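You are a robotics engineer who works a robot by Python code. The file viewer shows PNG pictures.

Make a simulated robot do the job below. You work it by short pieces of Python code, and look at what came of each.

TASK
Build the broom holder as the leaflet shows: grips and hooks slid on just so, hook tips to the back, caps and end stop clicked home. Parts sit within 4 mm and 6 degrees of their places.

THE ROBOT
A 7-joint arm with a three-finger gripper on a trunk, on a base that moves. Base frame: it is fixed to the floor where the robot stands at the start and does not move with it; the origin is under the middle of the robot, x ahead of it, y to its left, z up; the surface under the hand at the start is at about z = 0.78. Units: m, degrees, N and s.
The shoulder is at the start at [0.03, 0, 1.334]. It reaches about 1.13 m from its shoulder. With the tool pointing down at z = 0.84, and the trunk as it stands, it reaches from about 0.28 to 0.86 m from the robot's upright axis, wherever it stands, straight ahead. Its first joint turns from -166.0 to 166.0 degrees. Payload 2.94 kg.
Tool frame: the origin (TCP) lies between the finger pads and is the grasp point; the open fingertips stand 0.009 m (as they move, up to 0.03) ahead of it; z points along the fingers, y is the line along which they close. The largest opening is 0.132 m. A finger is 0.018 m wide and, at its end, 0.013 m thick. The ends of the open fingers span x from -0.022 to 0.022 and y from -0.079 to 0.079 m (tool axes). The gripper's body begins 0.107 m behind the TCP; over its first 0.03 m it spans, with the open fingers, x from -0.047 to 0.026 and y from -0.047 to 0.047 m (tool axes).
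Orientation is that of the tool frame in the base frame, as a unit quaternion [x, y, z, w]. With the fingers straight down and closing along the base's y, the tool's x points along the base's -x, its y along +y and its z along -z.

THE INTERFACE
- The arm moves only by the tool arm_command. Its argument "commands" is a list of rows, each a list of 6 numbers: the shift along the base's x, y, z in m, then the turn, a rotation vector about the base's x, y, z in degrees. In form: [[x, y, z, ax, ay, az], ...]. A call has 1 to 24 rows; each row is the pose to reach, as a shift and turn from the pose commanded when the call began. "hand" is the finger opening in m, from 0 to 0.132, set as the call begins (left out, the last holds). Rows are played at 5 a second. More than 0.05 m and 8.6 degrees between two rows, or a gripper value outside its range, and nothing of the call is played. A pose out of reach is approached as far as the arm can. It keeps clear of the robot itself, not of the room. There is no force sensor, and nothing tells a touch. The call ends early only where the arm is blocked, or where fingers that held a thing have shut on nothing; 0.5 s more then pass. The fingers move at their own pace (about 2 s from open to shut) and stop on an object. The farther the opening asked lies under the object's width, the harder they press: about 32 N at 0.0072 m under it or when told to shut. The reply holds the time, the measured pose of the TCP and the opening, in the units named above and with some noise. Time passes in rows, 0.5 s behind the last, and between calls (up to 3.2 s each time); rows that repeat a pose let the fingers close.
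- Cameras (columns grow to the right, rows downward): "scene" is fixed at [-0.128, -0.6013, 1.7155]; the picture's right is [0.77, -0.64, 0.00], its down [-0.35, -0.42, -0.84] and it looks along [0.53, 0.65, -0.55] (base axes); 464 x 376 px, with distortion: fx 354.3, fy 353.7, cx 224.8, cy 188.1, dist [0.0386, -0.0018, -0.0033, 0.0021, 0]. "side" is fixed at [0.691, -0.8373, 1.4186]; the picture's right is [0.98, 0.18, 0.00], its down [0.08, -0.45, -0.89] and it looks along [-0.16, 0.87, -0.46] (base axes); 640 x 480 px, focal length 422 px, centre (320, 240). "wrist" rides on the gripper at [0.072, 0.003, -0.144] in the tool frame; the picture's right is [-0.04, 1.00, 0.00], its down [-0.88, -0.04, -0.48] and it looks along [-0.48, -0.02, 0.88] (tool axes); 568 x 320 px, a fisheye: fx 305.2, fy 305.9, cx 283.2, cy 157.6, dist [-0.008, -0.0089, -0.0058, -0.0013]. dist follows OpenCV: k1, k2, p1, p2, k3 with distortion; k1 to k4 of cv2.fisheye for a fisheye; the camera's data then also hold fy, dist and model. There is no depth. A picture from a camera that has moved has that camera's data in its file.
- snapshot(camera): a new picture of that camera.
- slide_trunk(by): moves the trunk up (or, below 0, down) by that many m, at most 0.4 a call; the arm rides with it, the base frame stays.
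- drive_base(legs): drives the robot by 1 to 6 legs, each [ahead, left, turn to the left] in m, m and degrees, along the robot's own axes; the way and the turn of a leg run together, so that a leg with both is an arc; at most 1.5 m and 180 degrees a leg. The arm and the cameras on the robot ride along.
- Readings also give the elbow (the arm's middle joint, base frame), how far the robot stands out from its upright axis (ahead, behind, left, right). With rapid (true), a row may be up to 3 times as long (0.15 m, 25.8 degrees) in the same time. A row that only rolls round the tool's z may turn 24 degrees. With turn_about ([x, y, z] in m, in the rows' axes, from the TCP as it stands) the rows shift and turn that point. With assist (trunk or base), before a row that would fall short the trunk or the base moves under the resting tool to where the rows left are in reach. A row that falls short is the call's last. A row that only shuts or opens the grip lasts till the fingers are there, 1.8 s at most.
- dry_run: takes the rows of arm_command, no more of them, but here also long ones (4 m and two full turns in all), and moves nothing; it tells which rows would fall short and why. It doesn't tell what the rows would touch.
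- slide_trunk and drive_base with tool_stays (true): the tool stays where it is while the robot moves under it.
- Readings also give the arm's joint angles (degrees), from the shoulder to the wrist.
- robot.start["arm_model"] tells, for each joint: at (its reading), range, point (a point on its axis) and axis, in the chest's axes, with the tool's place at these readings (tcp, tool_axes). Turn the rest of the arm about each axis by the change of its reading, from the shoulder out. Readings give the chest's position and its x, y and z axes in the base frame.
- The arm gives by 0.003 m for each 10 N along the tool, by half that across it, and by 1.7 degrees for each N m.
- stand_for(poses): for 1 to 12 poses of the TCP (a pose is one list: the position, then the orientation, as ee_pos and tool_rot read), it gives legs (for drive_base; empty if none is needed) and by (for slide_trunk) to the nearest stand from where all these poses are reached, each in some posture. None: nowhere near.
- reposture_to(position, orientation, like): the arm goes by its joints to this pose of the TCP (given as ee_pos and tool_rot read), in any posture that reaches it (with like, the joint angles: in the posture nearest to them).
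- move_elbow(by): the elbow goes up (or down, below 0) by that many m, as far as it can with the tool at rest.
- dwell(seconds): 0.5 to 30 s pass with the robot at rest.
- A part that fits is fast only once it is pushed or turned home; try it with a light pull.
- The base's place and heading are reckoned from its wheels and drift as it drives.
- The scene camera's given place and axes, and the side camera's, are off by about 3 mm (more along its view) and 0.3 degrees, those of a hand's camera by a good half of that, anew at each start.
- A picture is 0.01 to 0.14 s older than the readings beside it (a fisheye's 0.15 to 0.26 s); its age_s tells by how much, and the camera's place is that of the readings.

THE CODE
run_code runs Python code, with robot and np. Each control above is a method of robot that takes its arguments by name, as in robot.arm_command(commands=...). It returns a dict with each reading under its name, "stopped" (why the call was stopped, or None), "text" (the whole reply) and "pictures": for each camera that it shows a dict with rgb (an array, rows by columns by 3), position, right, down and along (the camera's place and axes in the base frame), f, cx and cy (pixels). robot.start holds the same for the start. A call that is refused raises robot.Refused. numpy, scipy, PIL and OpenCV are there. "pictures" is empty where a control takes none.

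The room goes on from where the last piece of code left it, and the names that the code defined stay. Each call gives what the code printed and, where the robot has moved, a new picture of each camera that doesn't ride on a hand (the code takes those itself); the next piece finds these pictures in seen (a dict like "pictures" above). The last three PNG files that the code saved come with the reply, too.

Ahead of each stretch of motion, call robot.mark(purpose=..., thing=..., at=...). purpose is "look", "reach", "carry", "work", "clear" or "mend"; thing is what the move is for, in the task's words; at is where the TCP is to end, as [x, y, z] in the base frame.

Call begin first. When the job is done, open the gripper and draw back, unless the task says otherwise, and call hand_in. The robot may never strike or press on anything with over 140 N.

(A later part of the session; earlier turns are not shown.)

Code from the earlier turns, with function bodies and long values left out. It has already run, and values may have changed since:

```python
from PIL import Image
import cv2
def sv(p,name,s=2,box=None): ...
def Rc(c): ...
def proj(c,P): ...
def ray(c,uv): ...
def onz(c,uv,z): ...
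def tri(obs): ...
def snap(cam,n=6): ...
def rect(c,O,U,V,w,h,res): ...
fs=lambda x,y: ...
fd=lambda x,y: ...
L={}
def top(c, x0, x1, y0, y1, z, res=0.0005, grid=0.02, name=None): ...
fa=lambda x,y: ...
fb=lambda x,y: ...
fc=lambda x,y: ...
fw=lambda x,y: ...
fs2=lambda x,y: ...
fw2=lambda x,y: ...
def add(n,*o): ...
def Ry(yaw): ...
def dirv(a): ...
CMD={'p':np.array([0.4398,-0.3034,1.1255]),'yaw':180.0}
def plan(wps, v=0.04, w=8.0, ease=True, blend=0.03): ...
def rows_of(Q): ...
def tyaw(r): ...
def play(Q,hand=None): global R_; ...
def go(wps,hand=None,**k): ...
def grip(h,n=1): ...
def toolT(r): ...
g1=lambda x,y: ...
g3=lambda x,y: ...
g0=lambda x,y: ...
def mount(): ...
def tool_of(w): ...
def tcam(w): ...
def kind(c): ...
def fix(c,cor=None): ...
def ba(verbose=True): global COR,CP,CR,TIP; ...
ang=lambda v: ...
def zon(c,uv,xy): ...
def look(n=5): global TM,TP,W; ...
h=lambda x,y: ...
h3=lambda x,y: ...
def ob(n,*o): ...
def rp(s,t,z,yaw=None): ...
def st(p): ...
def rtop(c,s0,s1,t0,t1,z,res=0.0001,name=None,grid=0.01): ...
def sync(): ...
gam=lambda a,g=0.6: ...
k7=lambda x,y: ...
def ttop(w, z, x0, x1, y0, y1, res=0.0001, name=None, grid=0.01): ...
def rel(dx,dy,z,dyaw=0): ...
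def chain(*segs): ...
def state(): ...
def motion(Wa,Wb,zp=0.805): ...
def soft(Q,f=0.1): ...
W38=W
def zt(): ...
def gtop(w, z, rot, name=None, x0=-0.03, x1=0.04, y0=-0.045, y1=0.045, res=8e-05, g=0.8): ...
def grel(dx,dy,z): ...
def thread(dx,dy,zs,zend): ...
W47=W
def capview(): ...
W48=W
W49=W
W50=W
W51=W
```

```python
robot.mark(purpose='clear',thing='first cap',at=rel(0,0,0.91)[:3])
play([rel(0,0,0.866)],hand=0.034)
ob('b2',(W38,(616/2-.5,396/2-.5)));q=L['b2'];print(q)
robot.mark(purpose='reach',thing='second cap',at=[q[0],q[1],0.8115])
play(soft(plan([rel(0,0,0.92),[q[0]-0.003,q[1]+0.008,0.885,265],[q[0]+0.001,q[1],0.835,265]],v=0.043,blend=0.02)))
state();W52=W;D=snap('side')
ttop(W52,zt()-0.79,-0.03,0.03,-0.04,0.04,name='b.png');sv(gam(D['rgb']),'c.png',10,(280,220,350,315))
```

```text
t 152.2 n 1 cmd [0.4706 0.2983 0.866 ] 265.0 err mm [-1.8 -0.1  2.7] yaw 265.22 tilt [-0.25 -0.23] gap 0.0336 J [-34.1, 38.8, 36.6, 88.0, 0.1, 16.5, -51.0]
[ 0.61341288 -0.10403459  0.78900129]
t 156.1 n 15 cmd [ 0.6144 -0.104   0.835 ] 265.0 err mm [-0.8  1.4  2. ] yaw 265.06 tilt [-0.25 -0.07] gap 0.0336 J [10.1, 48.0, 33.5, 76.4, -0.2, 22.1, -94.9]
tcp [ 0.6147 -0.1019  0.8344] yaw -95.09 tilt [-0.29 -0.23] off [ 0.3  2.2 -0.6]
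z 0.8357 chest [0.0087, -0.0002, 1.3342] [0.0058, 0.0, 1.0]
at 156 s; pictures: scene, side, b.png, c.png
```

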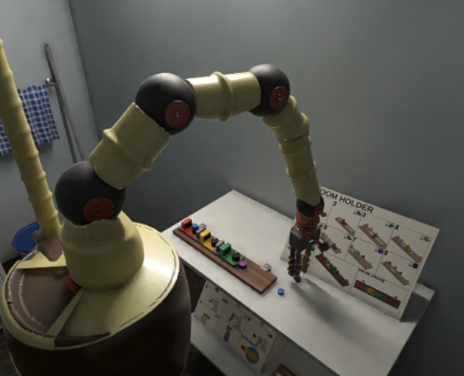

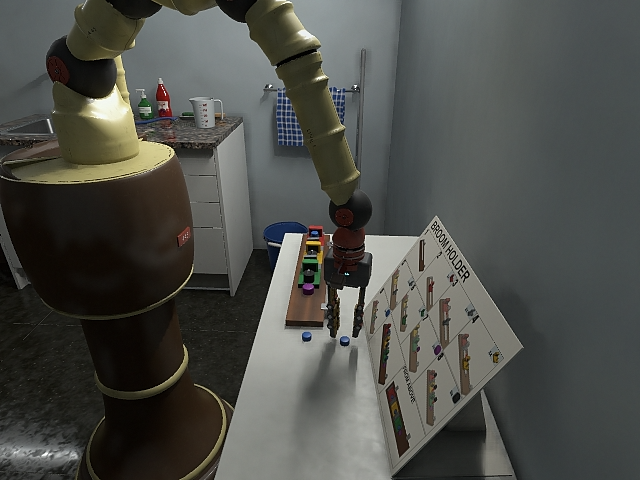

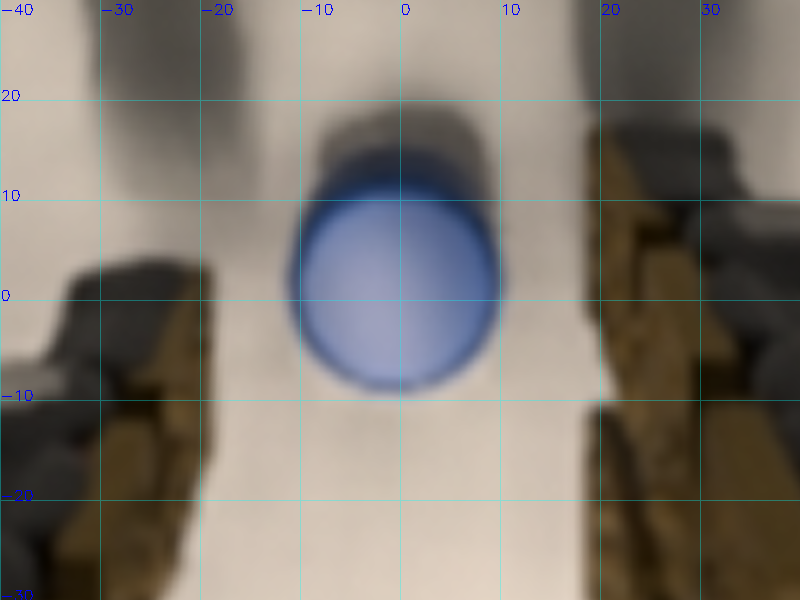

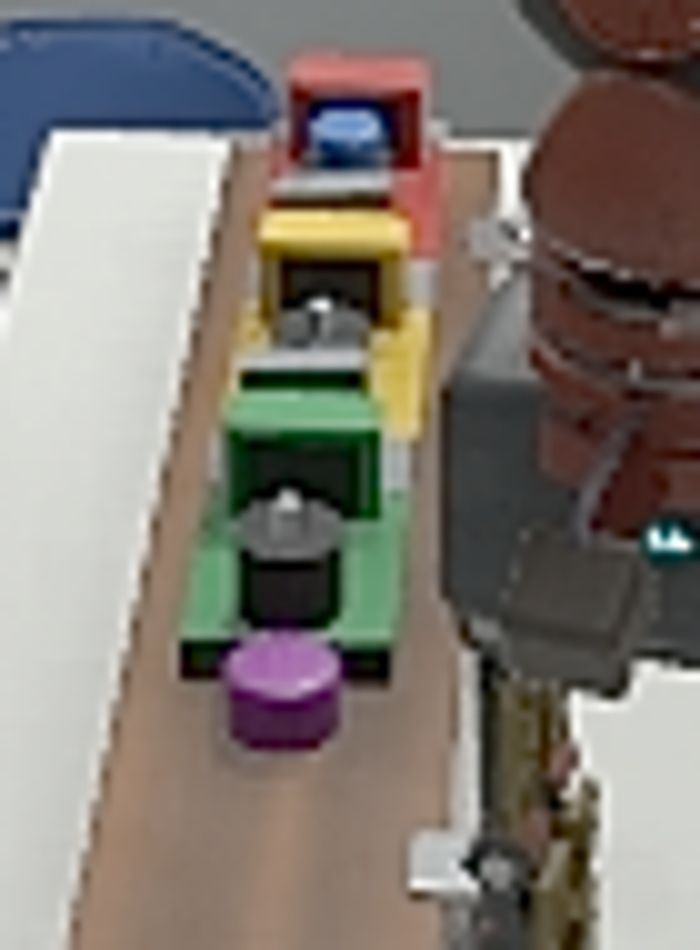

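```python
go([rel(0.001,-0.0009,0.8105)],v=0.016)
grip(0.0125,1)
state();ZG=zt()
assert 0.0195<R_['finger_gap']<0.023
robot.mark(purpose='carry',thing='second cap',at=rp(0.1255,0.003,0.868)[:3])
play(soft(plan([rel(0,0,0.895),rp(0.1255,0.004,0.925,265),rp(0.1255,0.004,0.8795,265)],v=0.038,blend=0.025)))
state();W53=W;capview()
```

```text
t 157.3 n 4 cmd [ 0.6152 -0.1051  0.8105] 265.0 err mm [-1.8 -0.1  1.8] yaw 265.06 tilt [-0.25 -0.07] gap 0.0336 J [10.3, 51.0, 33.6, 74.2, -0.2, 21.1, -95.2]
t 158.8 n 1 cmd [ 0.6152 -0.1051  0.8105] 265.0 err mm [-1.1 -1.1  1.1] yaw 264.97 tilt [-0.15  0.33] gap 0.0207 J [10.5, 50.9, 33.6, 74.2, 1.0, 21.0, -96.5]
tcp [ 0.6137 -0.1046  0.813 ] yaw -95.09 tilt [-0.14  0.23] off [-1.6  0.5  2.5]
z 0.8123 chest [0.0088, -0.0004, 1.3342] [0.0059, -0.0002, 1.0]
t 162.9 n 15 cmd [0.4829 0.192  0.8795] 265.0 err mm [-1.5 -1.5  2.2] yaw 264.89 tilt [-0.08 -0.08] gap 0.0207 J [-22.9, 32.9, 40.9, 92.7, -0.2, 13.3, -61.9]
tcp [0.482  0.1932 0.8809] yaw -95.07 tilt [-0.09 -0.11] off [-0.9  1.3  1.4]
z 0.8813 chest [0.0065, 0.0031, 1.3325] [0.0047, 0.0027, 1.0]
at 163 s; pictures: scene, side, a.png, b.png
```

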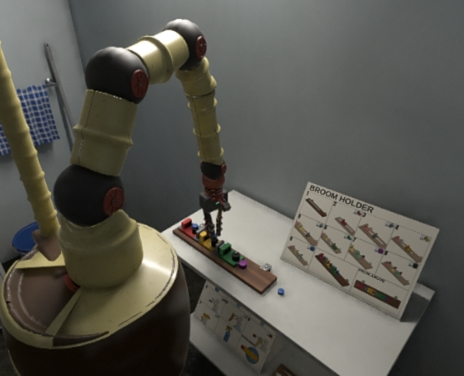

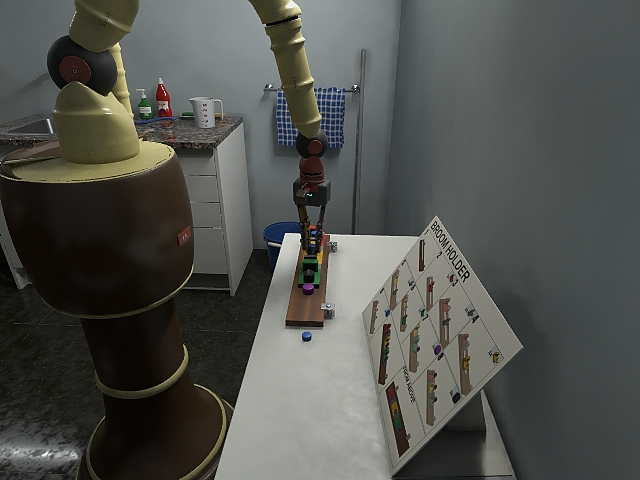

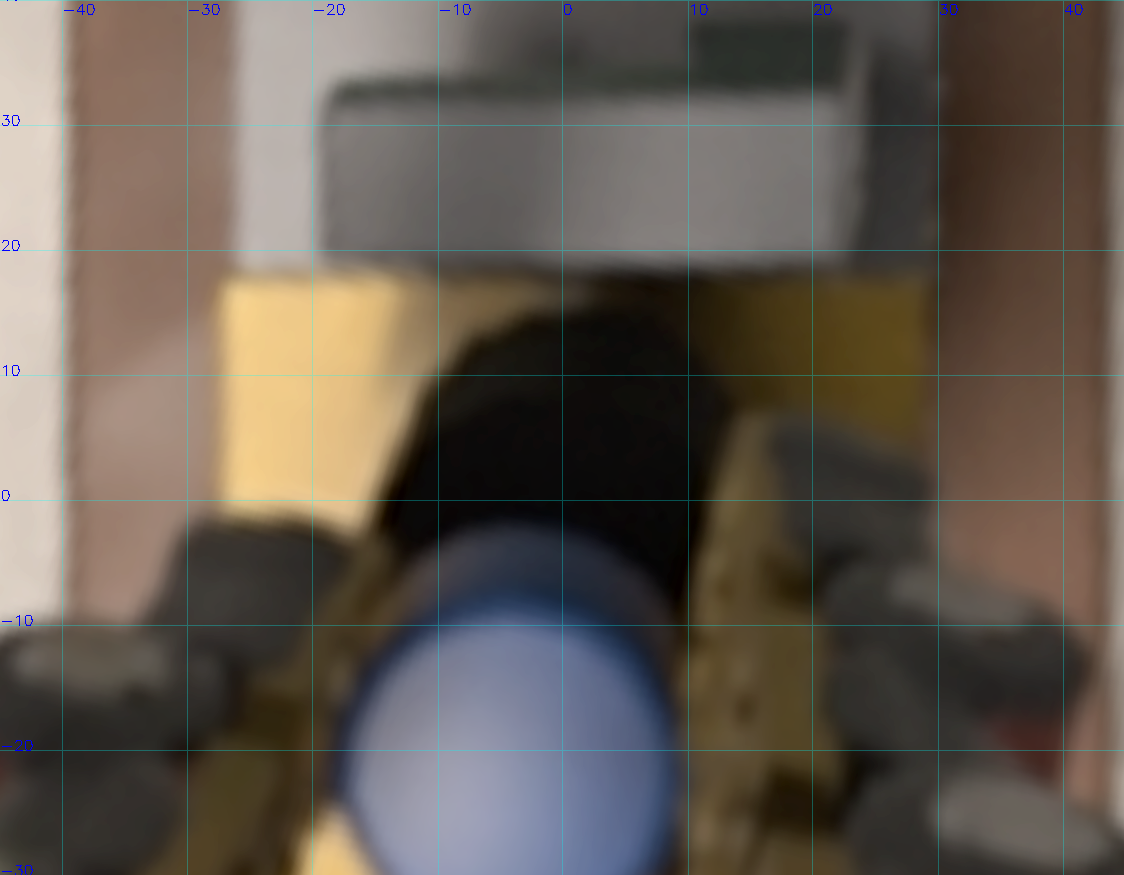

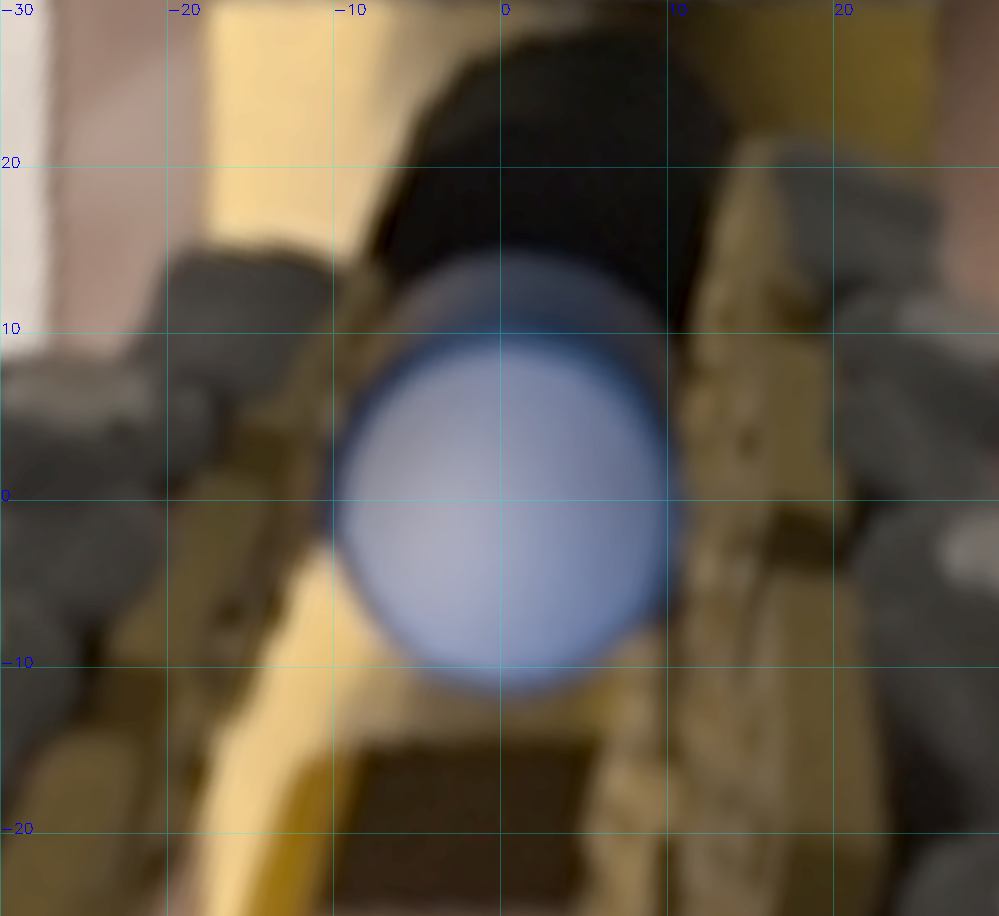

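```python
play([grel(0.0020,0.0004,0.8778),grel(0.0021,0.0004,0.877)])
state();W54=W;gtop(W,zt()-0.810,-12.2,'a.png');print(st(CMD['p']))
```

```text
t 163.6 n 2 cmd [0.4828 0.1898 0.877 ] 265.0 err mm [ 0.  -0.8  3. ] yaw 264.89 tilt [-0.08 -0.08] gap 0.0207 J [-22.7, 33.1, 41.0, 92.6, -0.2, 13.2, -62.1]
tcp [0.4812 0.1895 0.8785] yaw -95.12 tilt [-0.1  -0.19] off [-1.6 -0.3  1.5]
z 0.8792 chest [0.0067, 0.003, 1.3325] [0.0048, 0.0026, 1.0]
[0.12340105 0.0035945  0.877     ]
at 164 s; pictures: scene, side, a.png
```

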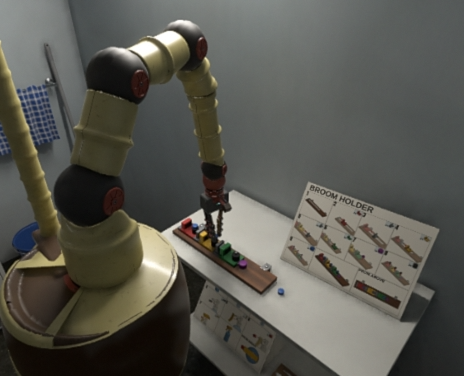

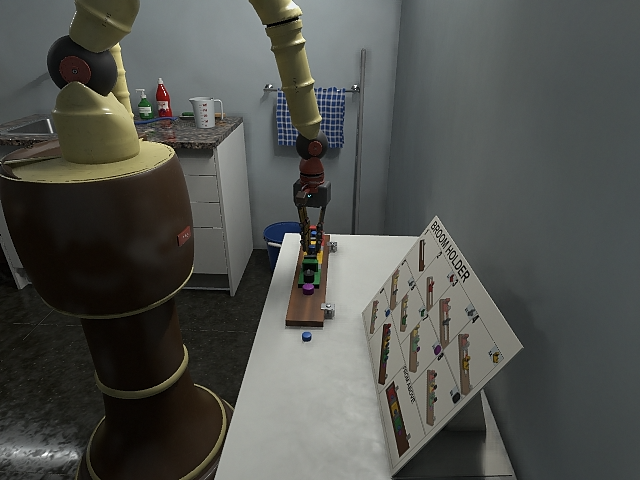

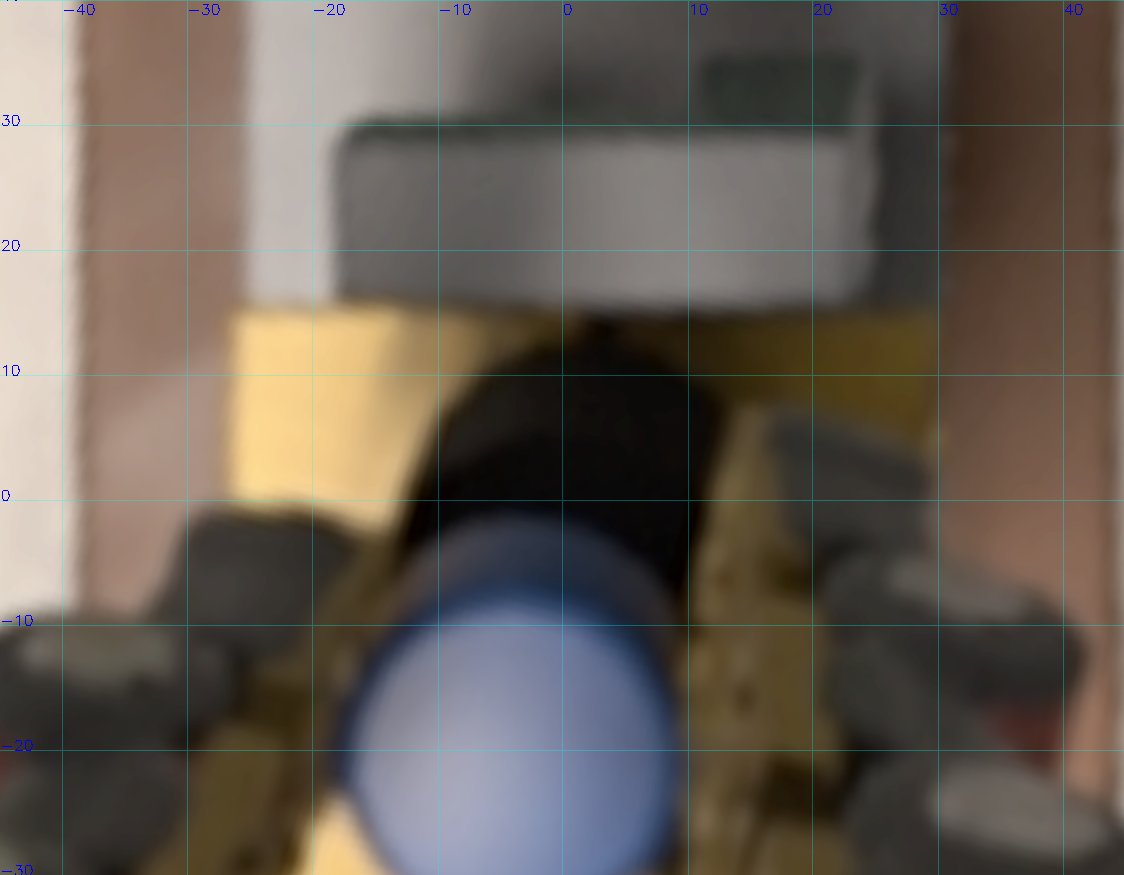

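```python
play([grel(-0.0003,0.0009,0.876),grel(-0.0003,0.0009,0.8757)])
state();W55=W;gtop(W,zt()-0.810,-12.2,'a.png');print(st(CMD['p']))
```

```text
t 164.4 n 2 cmd [0.4818 0.19   0.8757] 265.0 err mm [-1.3 -0.4  2.2] yaw 264.89 tilt [-0.17 -0.15] gap 0.0207 J [-22.7, 33.2, 41.1, 92.5, -0.3, 13.0, -62.1]
tcp [0.4805 0.191  0.8775] yaw -94.95 tilt [-0.05 -0.13] off [-1.3  1.   1.8]
z 0.8777 chest [0.0065, 0.0031, 1.3325] [0.0047, 0.0027, 1.0]
[0.12370341 0.00269529 0.8757    ]
at 164 s; pictures: scene, side, a.png
```

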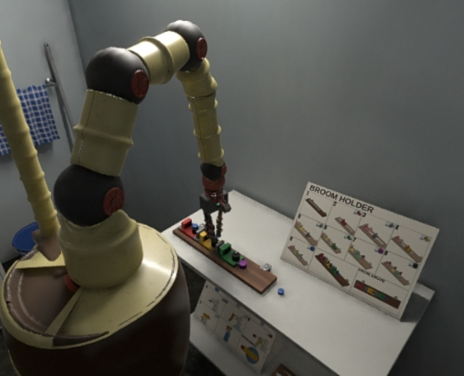

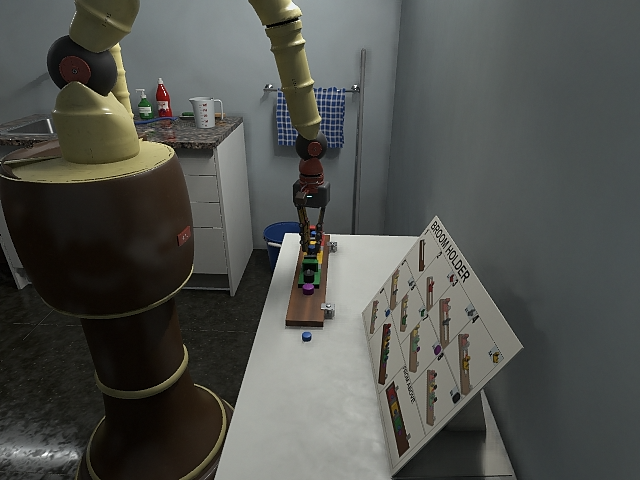

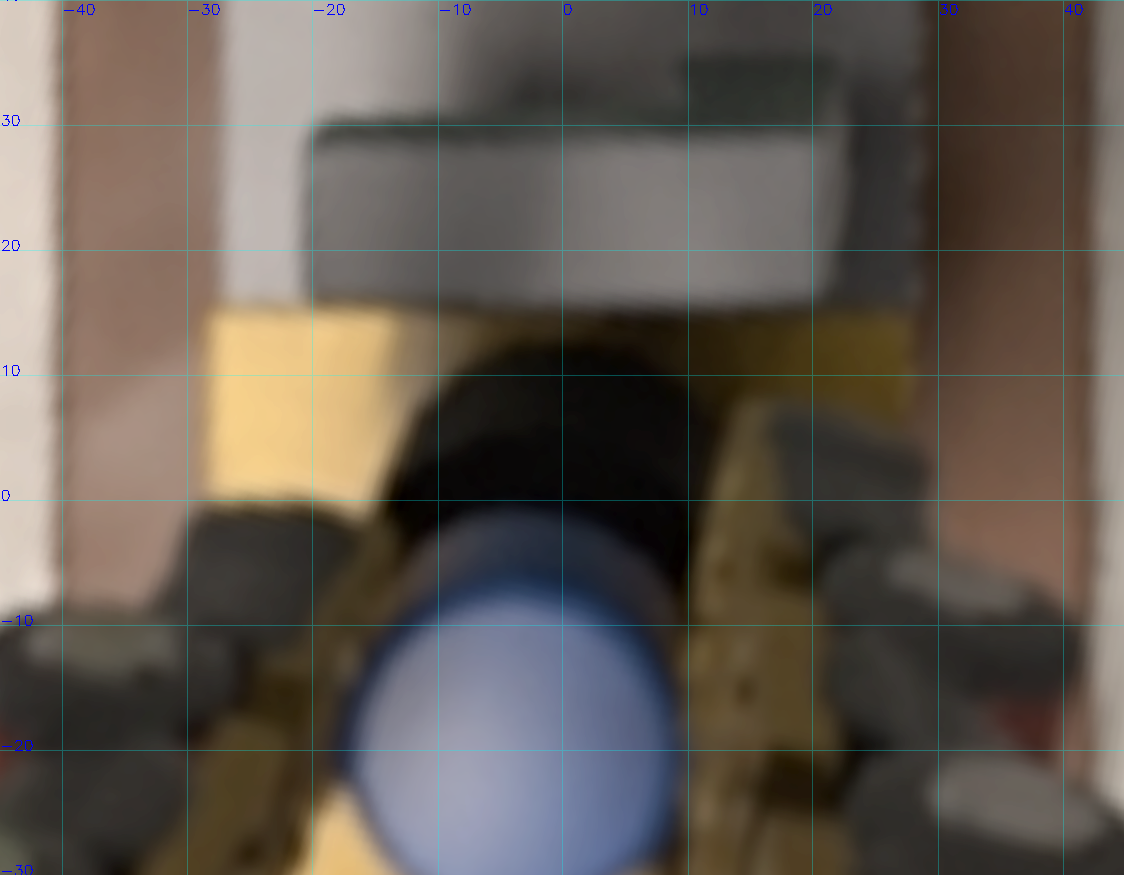

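```python
robot.mark(purpose='work',thing='second cap',at=rel(0,0,0.868)[:3])
play([grel(-0.0003,-0.0005,z) for z in(0.875,0.873,0.8705,0.869)])
state();W56=W;print('lag',zt()-0.869)
if zt()-0.869<0.0038:
    play([rel(0,0,z) for z in(0.866,0.862,0.859,0.858)])
    state();W57=W;motion(W56,W57,0.82)
capview()
```

```text
t 165.5 n 4 cmd [0.4823 0.1904 0.869 ] 265.0 err mm [ 0.2 -1.   1.8] yaw 264.89 tilt [-0.08 -0.08] gap 0.0207 J [-22.7, 34.1, 41.3, 91.9, -0.2, 12.6, -62.1]
tcp [0.4816 0.1915 0.8691] yaw -95.05 tilt [-0.09 -0.09] off [-0.7  1.1  0.1]
z 0.8699 chest [0.0068, 0.0031, 1.3325] [0.0048, 0.0027, 1.0]
lag 0.0009488480151356171
t 166.6 n 4 cmd [0.4823 0.1904 0.858 ] 265.0 err mm [-1.7 -1.4  9.6] yaw 264.89 tilt [ 0.08 -0.08] gap 0.0207 J [-22.8, 34.8, 41.2, 91.3, -0.3, 12.5, -61.9]
tcp [0.4808 0.1913 0.8695] yaw -95.01 tilt [0.09 0.01] off [-1.5  0.9 11.5]
z 0.8685 chest [0.0034, 0.0023, 1.3337] [0.0026, 0.0017, 1.0]
hand moved mm [-0.    1.01 -3.4 ] deg [ 0.21 -0.24 -0.08] n 38 med px 0.19230169985227974
at 167 s; pictures: scene, side, a.png, b.png
```

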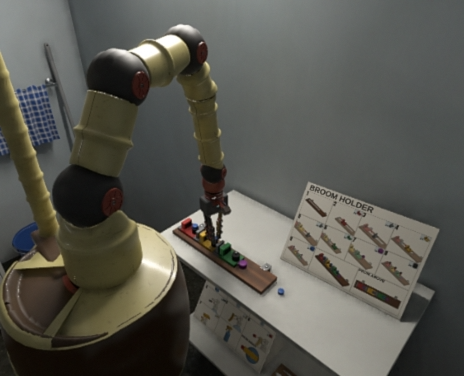

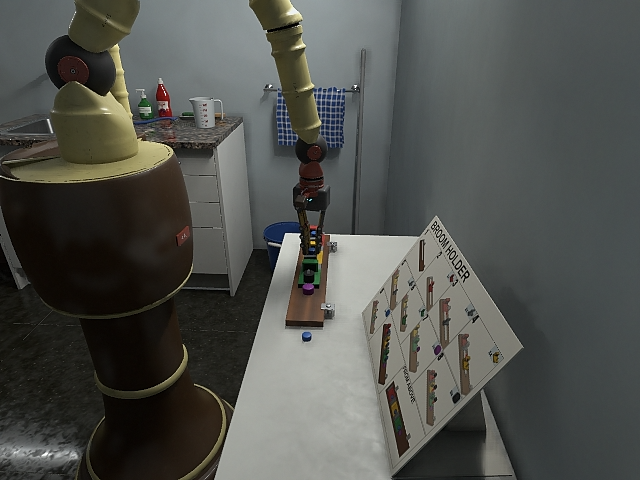

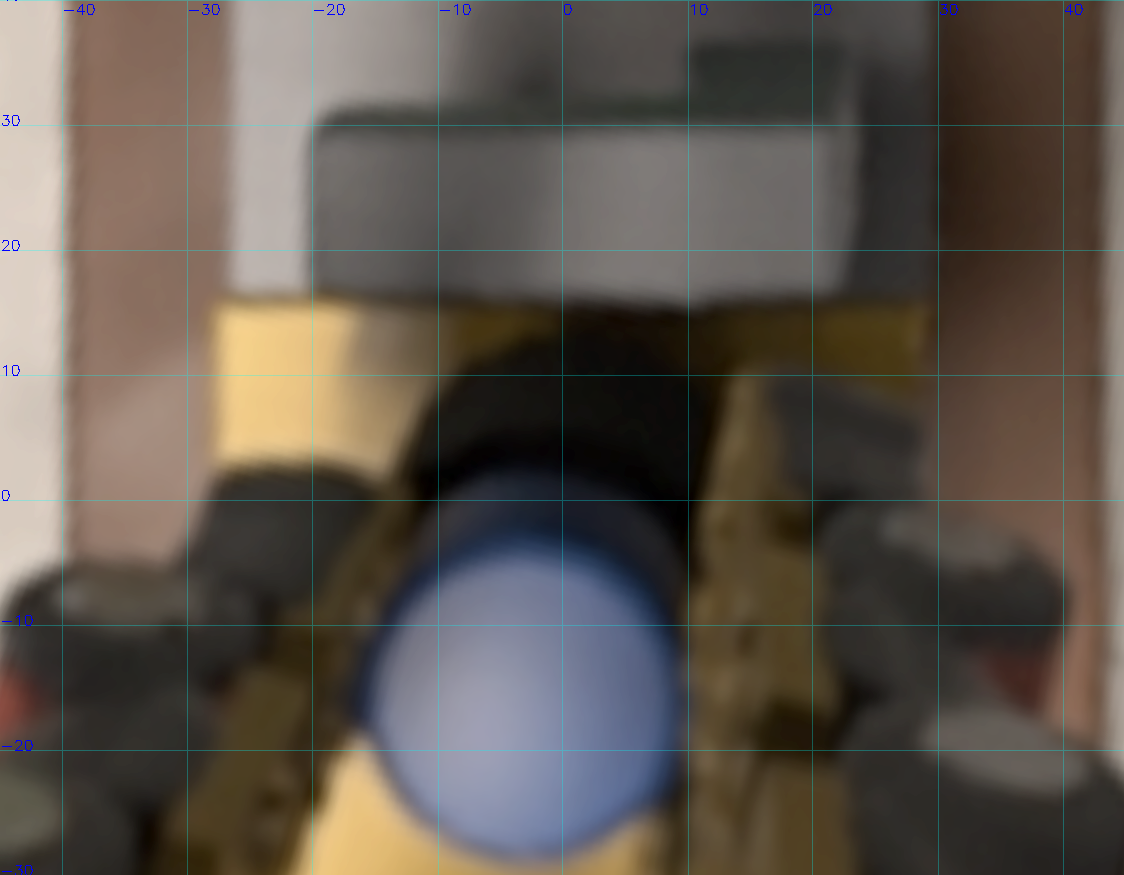

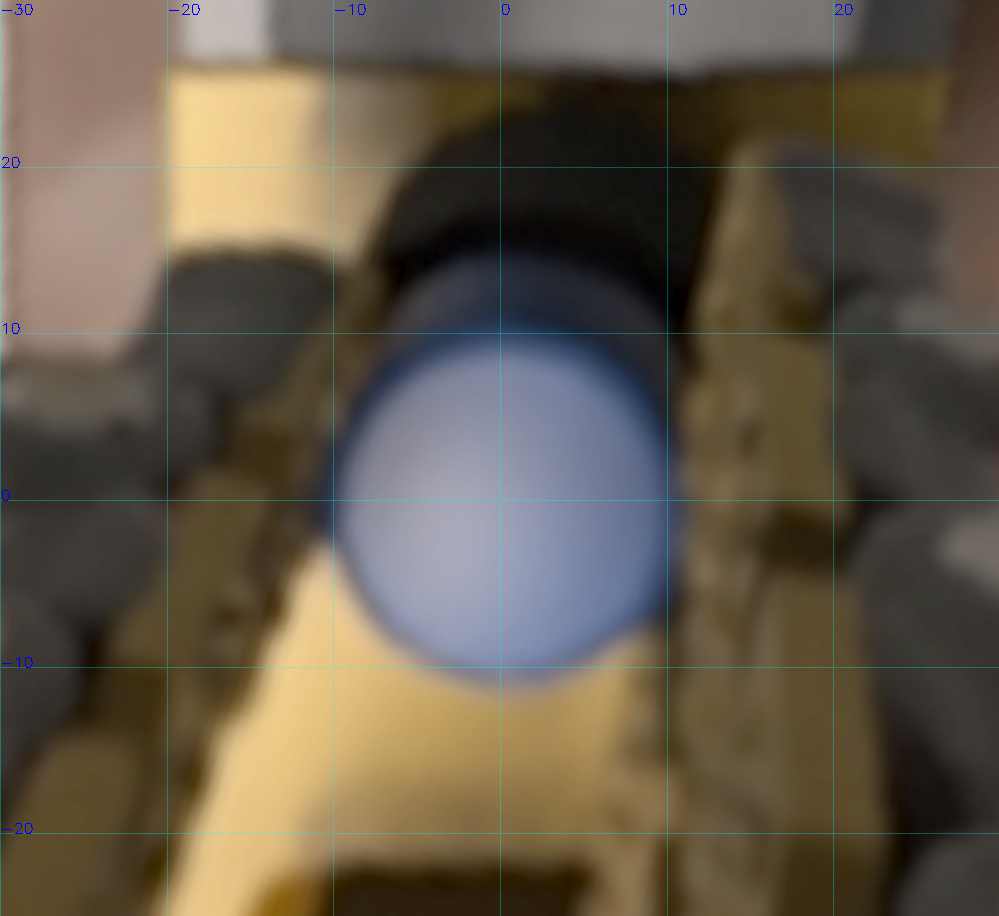

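```python
play([rel(0,0,z) for z in(0.864,0.8675,0.8688,0.869)])
state();W58=W;motion(W57,W58,0.82);motion(W56,W58,0.82)
```

```text
t 167.6 n 4 cmd [0.4823 0.1904 0.869 ] 265.0 err mm [-2.  -1.5  3. ] yaw 264.89 tilt [0. 0.] gap 0.0207 J [-22.7, 33.9, 41.3, 92.0, -0.2, 12.5, -62.2]
tcp [0.4804 0.1911 0.8711] yaw -94.98 tilt [-0.11 -0.19] off [-1.9  0.7  2.1]
z 0.8715 chest [0.0064, 0.0042, 1.3333] [0.0044, 0.0026, 1.0]
hand moved mm [0.13 0.16 2.92] deg [0.03 0.34 0.  ] n 42 med px 0.14513856991089824
hand moved mm [-0.02  1.16  0.01] deg [-0.21 -0.17 -0.04] n 38 med px 0.23513538700828462
at 168 s; pictures: scene, side
```

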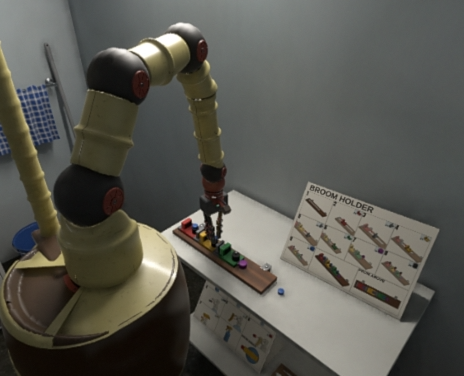

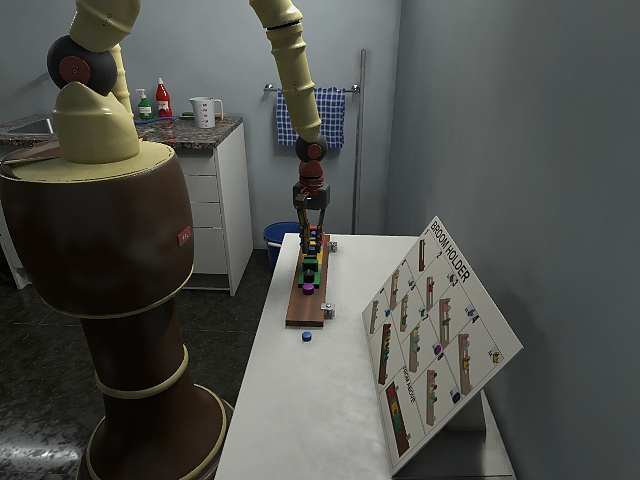

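```python
capview()
ims=[gtop(w,ZG-0.7895,-12.2,None,x0=-0.03,x1=0.04,y0=-0.025,y1=0.03,res=0.00011,g=0.5) for w in(W56,W57,W58)]
ims2=[gtop(w,ZG-0.7895,-12.2,None,x0=-0.03,x1=0.04,y0=-0.025,y1=0.03,res=0.00011,g=0.5) for w in(W49,W50,W51)]
Image.fromarray(np.vstack([np.hstack(ims),np.hstack(ims2)])).save('c.png')
```

```text
at 168 s; pictures: a.png, b.png, c.png
```

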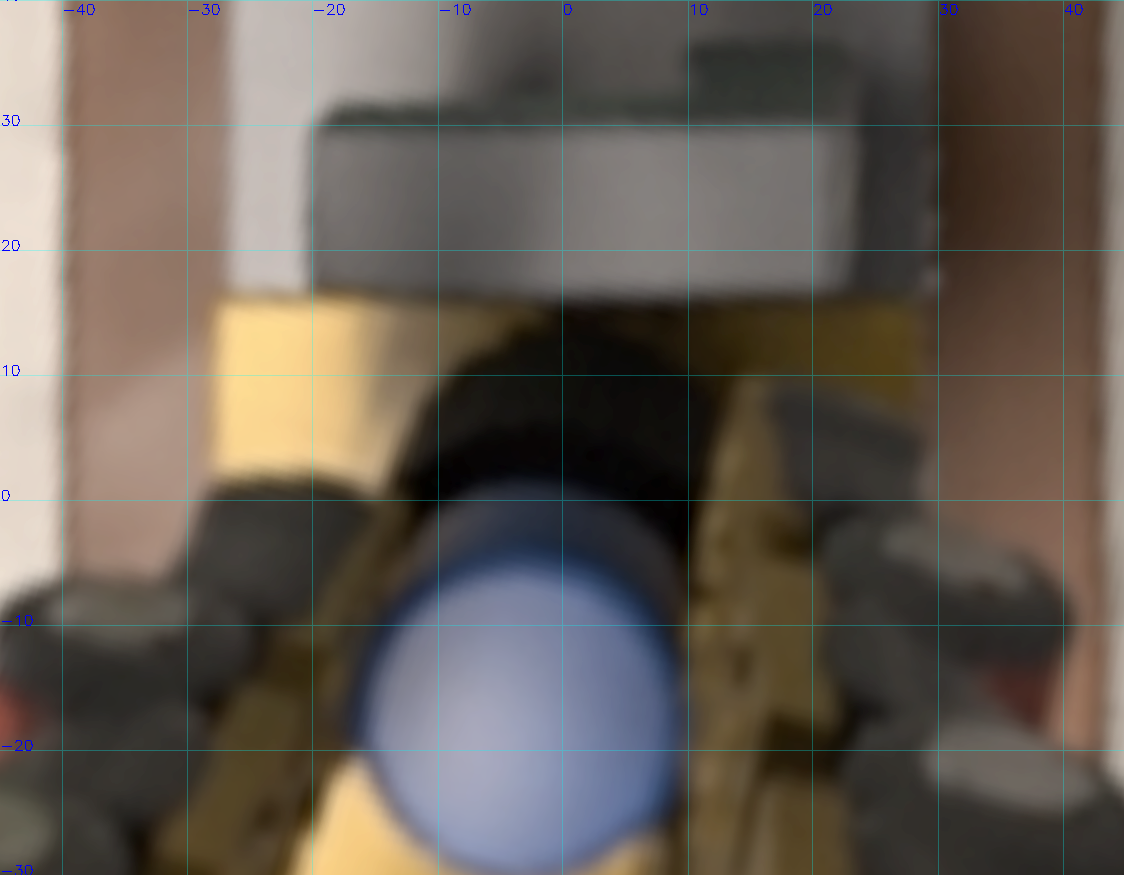

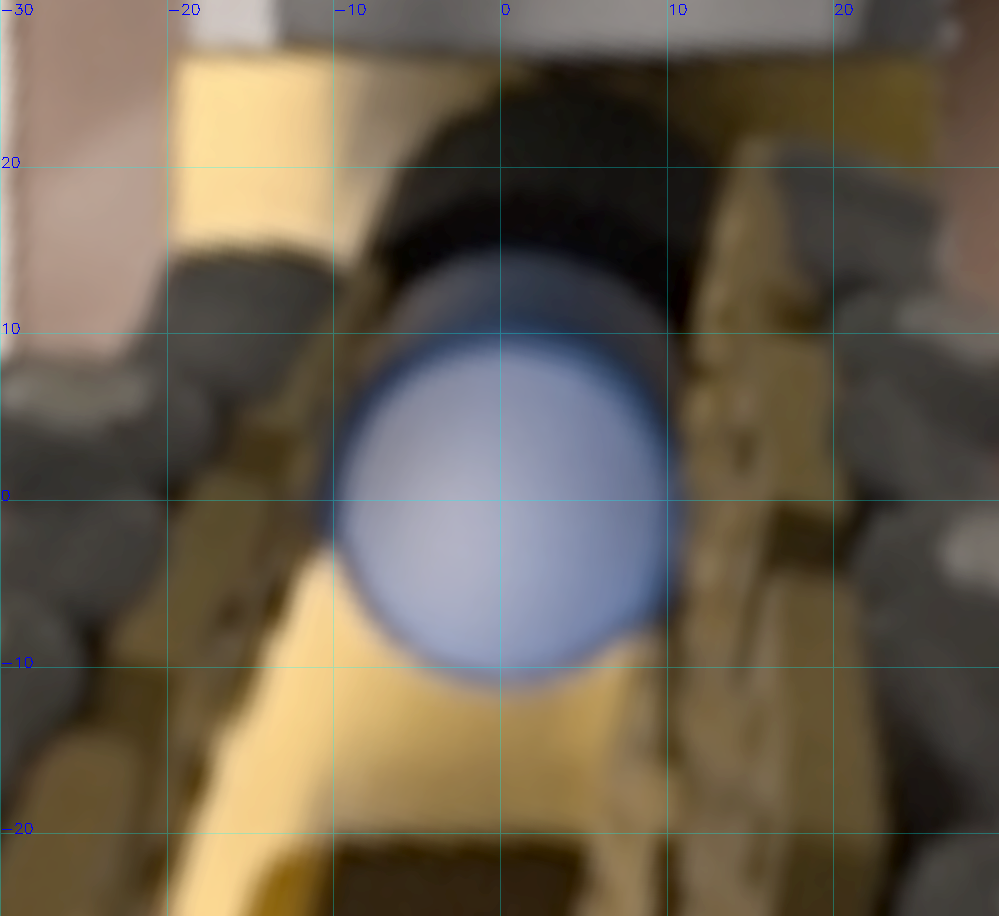

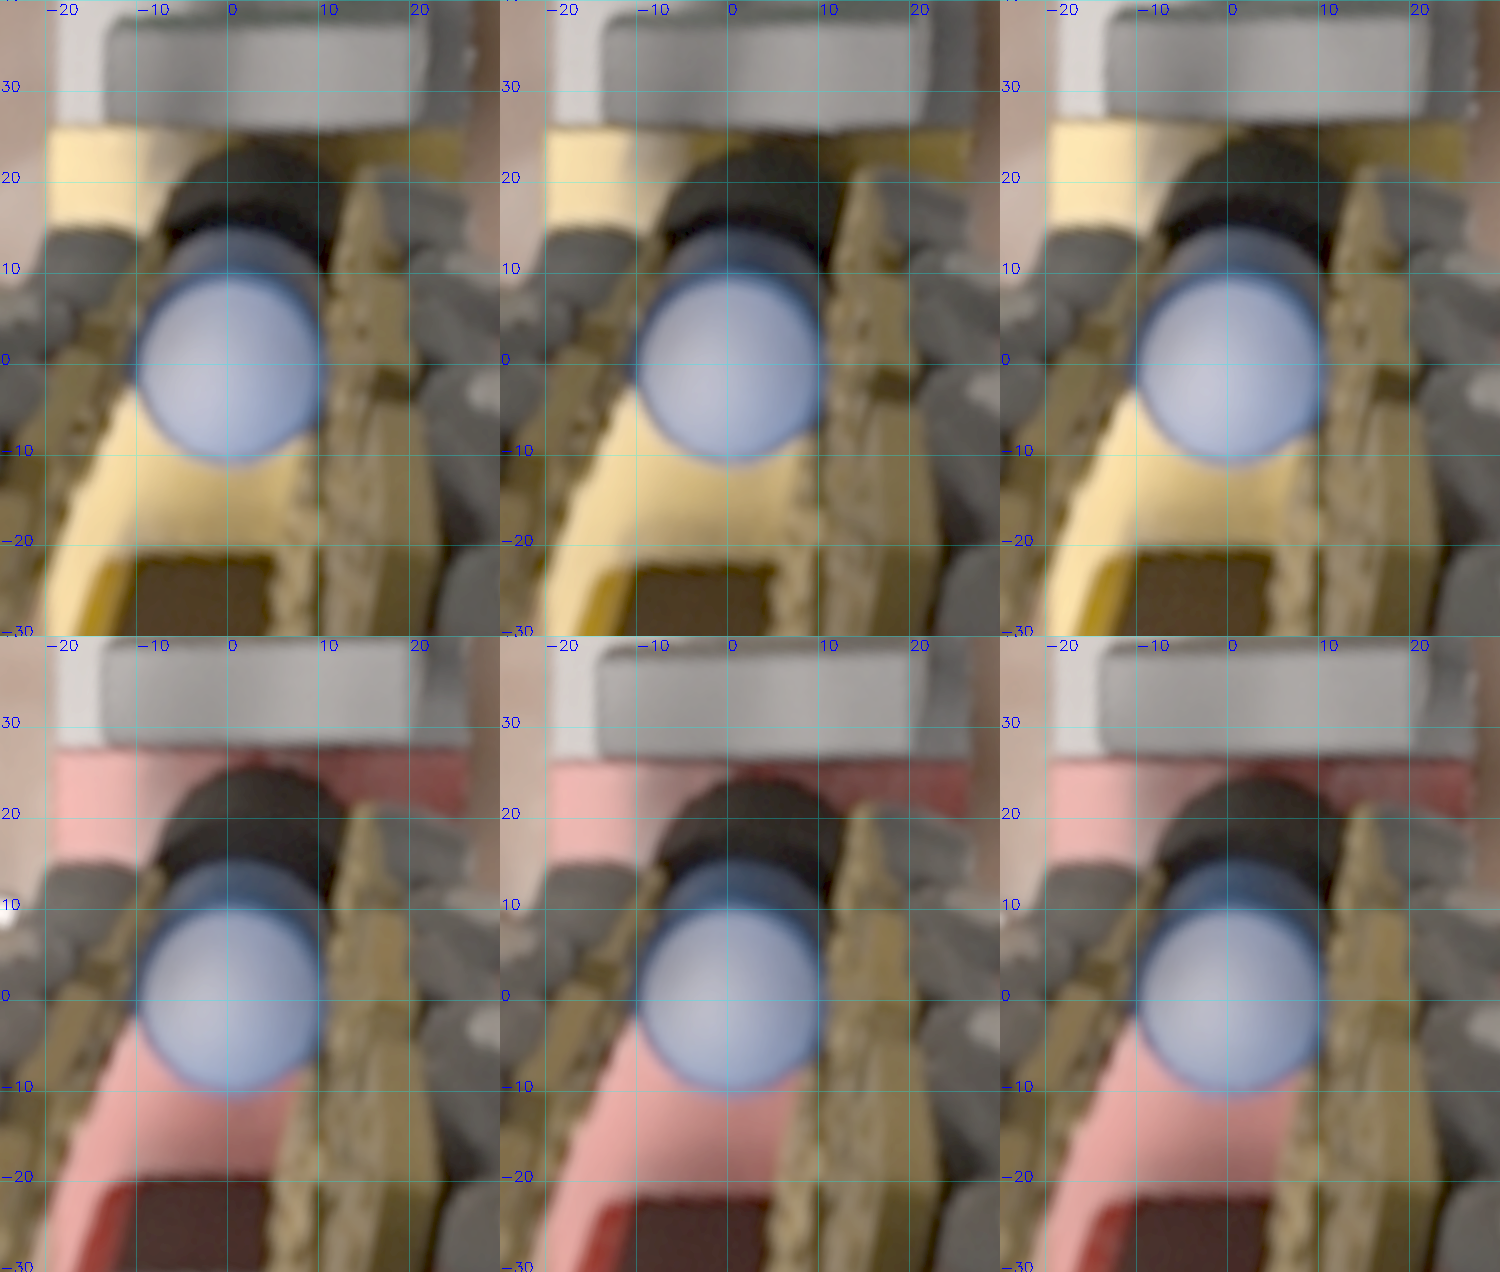

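```python
def wallshift(Wa,Wb,box=(262,175,300,235)):
    a,b=[cv2.cvtColor(w['rgb'],cv2.COLOR_RGB2GRAY).astype(np.float32) for w in(Wa,Wb)]
    t=a[box[1]:box[3],box[0]:box[2]];M=np.array([[1,0,box[0]],[0,1,box[1]]],np.float32)
    cc,M=cv2.findTransformECC(t,b,M,cv2.MOTION_TRANSLATION,(3,100,1e-6),None,3)
    print('wall shift px',(M[:,2]-box[:2]).round(2),round(cc,3))
wallshift(W50,W51);wallshift(W50,W49);wallshift(W57,W58);wallshift(W57,W56)
robot.mark(purpose='mend',thing='second cap',at=rel(0,0,0.868)[:3])
play([grel(-0.0003,0,z) for z in(0.874,0.880,0.882,0.879,0.8765,0.8745,0.872,0.870,0.869)])
state();W59=W;print('lag',zt()-0.869);wallshift(W57,W59)
if zt()-0.869<0.0038:
    robot.mark(purpose='work',thing='second cap',at=rel(0,0,0.868)[:3])
    play([rel(0,0,z) for z in(0.865,0.860,0.856,0.855)])
    state();W60=W;wallshift(W57,W60)
capview();sv(W,'c.png',2)
```

```text
wall shift px [0.12 0.14] 0.999
wall shift px [ 0.41 -3.12] 0.995
wall shift px [-0.01 -2.27] 0.993
wall shift px [-0.1  -1.78] 0.996
t 169.8 n 9 cmd [0.4823 0.1907 0.869 ] 265.0 err mm [-1.3 -1.8  1.1] yaw 265.06 tilt [-0.08 -0.08] gap 0.0207 J [-22.8, 34.1, 41.4, 91.8, -0.3, 12.6, -62.0]
tcp [0.4802 0.1911 0.8688] yaw -95.01 tilt [-0.13 -0.08] off [-2.1  0.4 -0.2]
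z 0.8694 chest [0.0068, 0.0042, 1.3333] [0.0047, 0.0026, 1.0]
lag 0.00044997477835084787
wall shift px [-0.11 -1.57] 0.995
t 170.9 n 4 cmd [0.4823 0.1907 0.855 ] 265.0 err mm [-0.8 -0.4 10.2] yaw 265.06 tilt [-0.01 -0.16] gap 0.0207 J [-22.8, 35.2, 41.3, 90.8, -0.6, 12.6, -61.7]
tcp [0.4813 0.1911 0.8648] yaw -95.06 tilt [-0.03 -0.17] off [-1.   0.4  9.8]
z 0.865 chest [0.0028, 0.0014, 1.3333] [0.0021, 0.0015, 1.0]
wall shift px [-0.08  1.6 ] 0.997
at 171 s; pictures: scene, side, a.png, b.png, c.png
```

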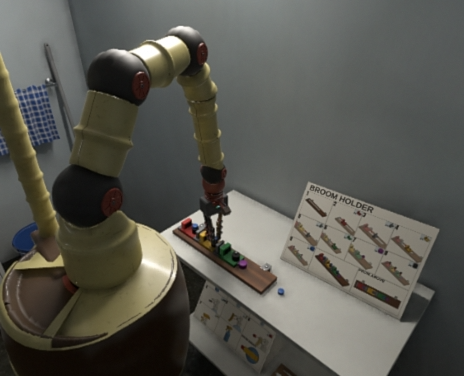

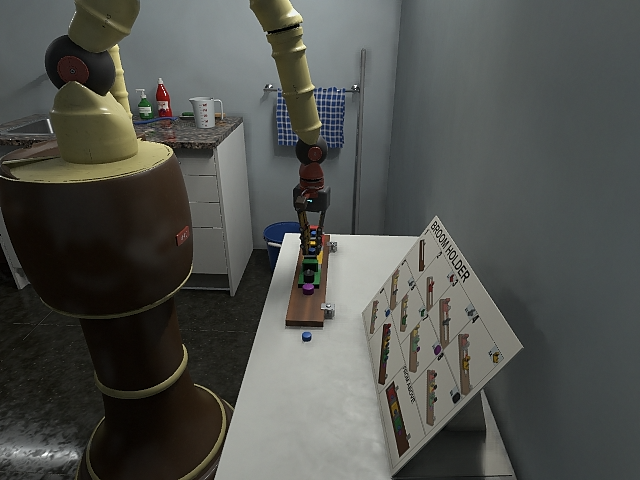

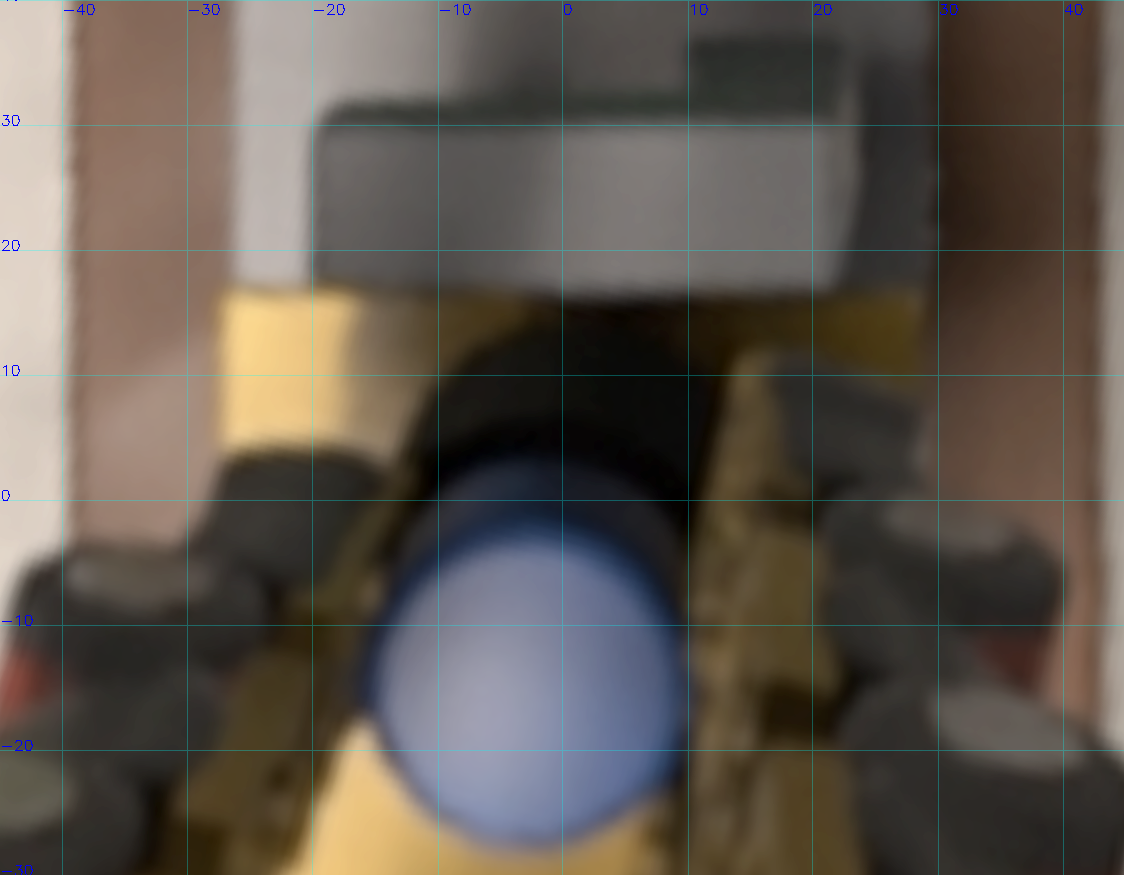

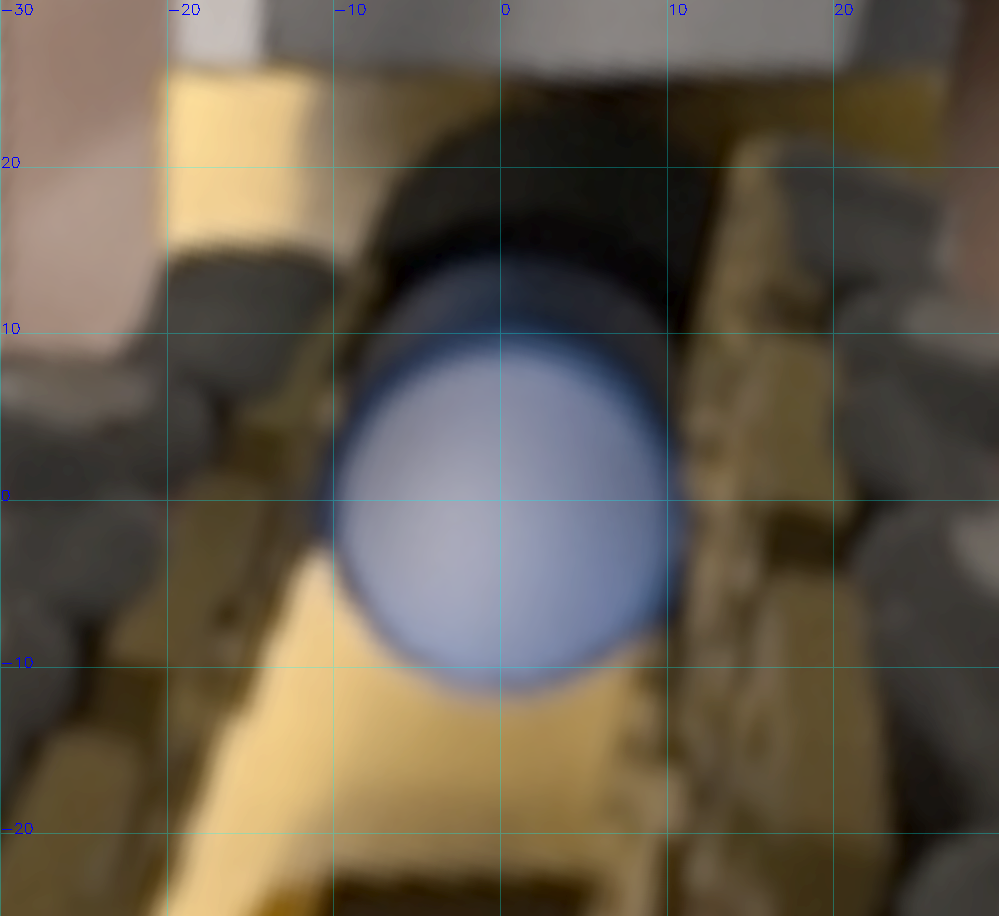

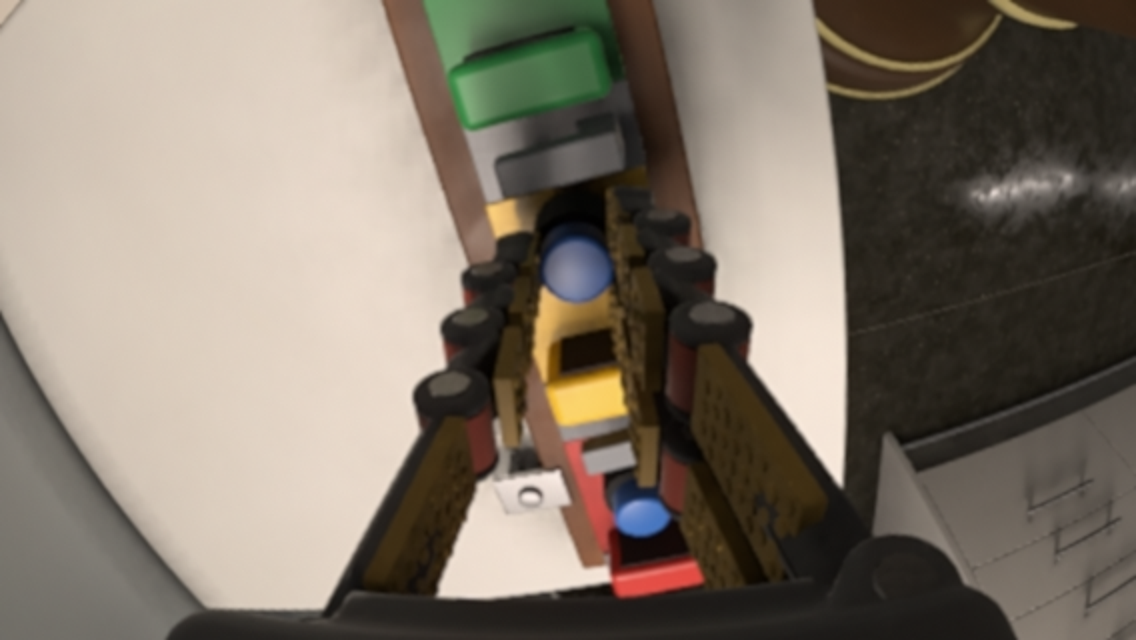

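```python
capbox=(276,122,300,153)
for a,b in((W53,W56),(W56,W57),(W57,W60),(W47,W49),(W49,W50),(W50,W51)): wallshift(a,b,capbox)
play([rel(0,0,z) for z in(0.861,0.8648,0.8663,0.8665)])
state();W61=W;wallshift(W60,W61);wallshift(W60,W61,capbox)
```

```text
wall shift px [ 0.01 -0.53] 0.796
wall shift px [ 0.42 -0.08] 0.99
wall shift px [0.14 0.77] 0.995
wall shift px [0.4  0.31] 0.975
wall shift px [0.43 0.19] 0.974
wall shift px [-0.04  0.23] 0.997
t 171.8 n 4 cmd [0.4823 0.1907 0.8665] 265.0 err mm [-2.2 -1.  -1.7] yaw 265.06 tilt [0. 0.] gap 0.0204 J [-22.8, 34.4, 41.6, 91.6, -0.4, 12.0, -61.8]
tcp [0.4795 0.1923 0.8654] yaw -94.97 tilt [ 0.03 -0.26] off [-2.7  1.6 -1.1]
z 0.8651 chest [0.0073, 0.0042, 1.3324] [0.0052, 0.0031, 1.0]
wall shift px [0.   0.43] 0.995
wall shift px [0.06 0.6 ] 0.997
at 172 s; pictures: scene, side
```

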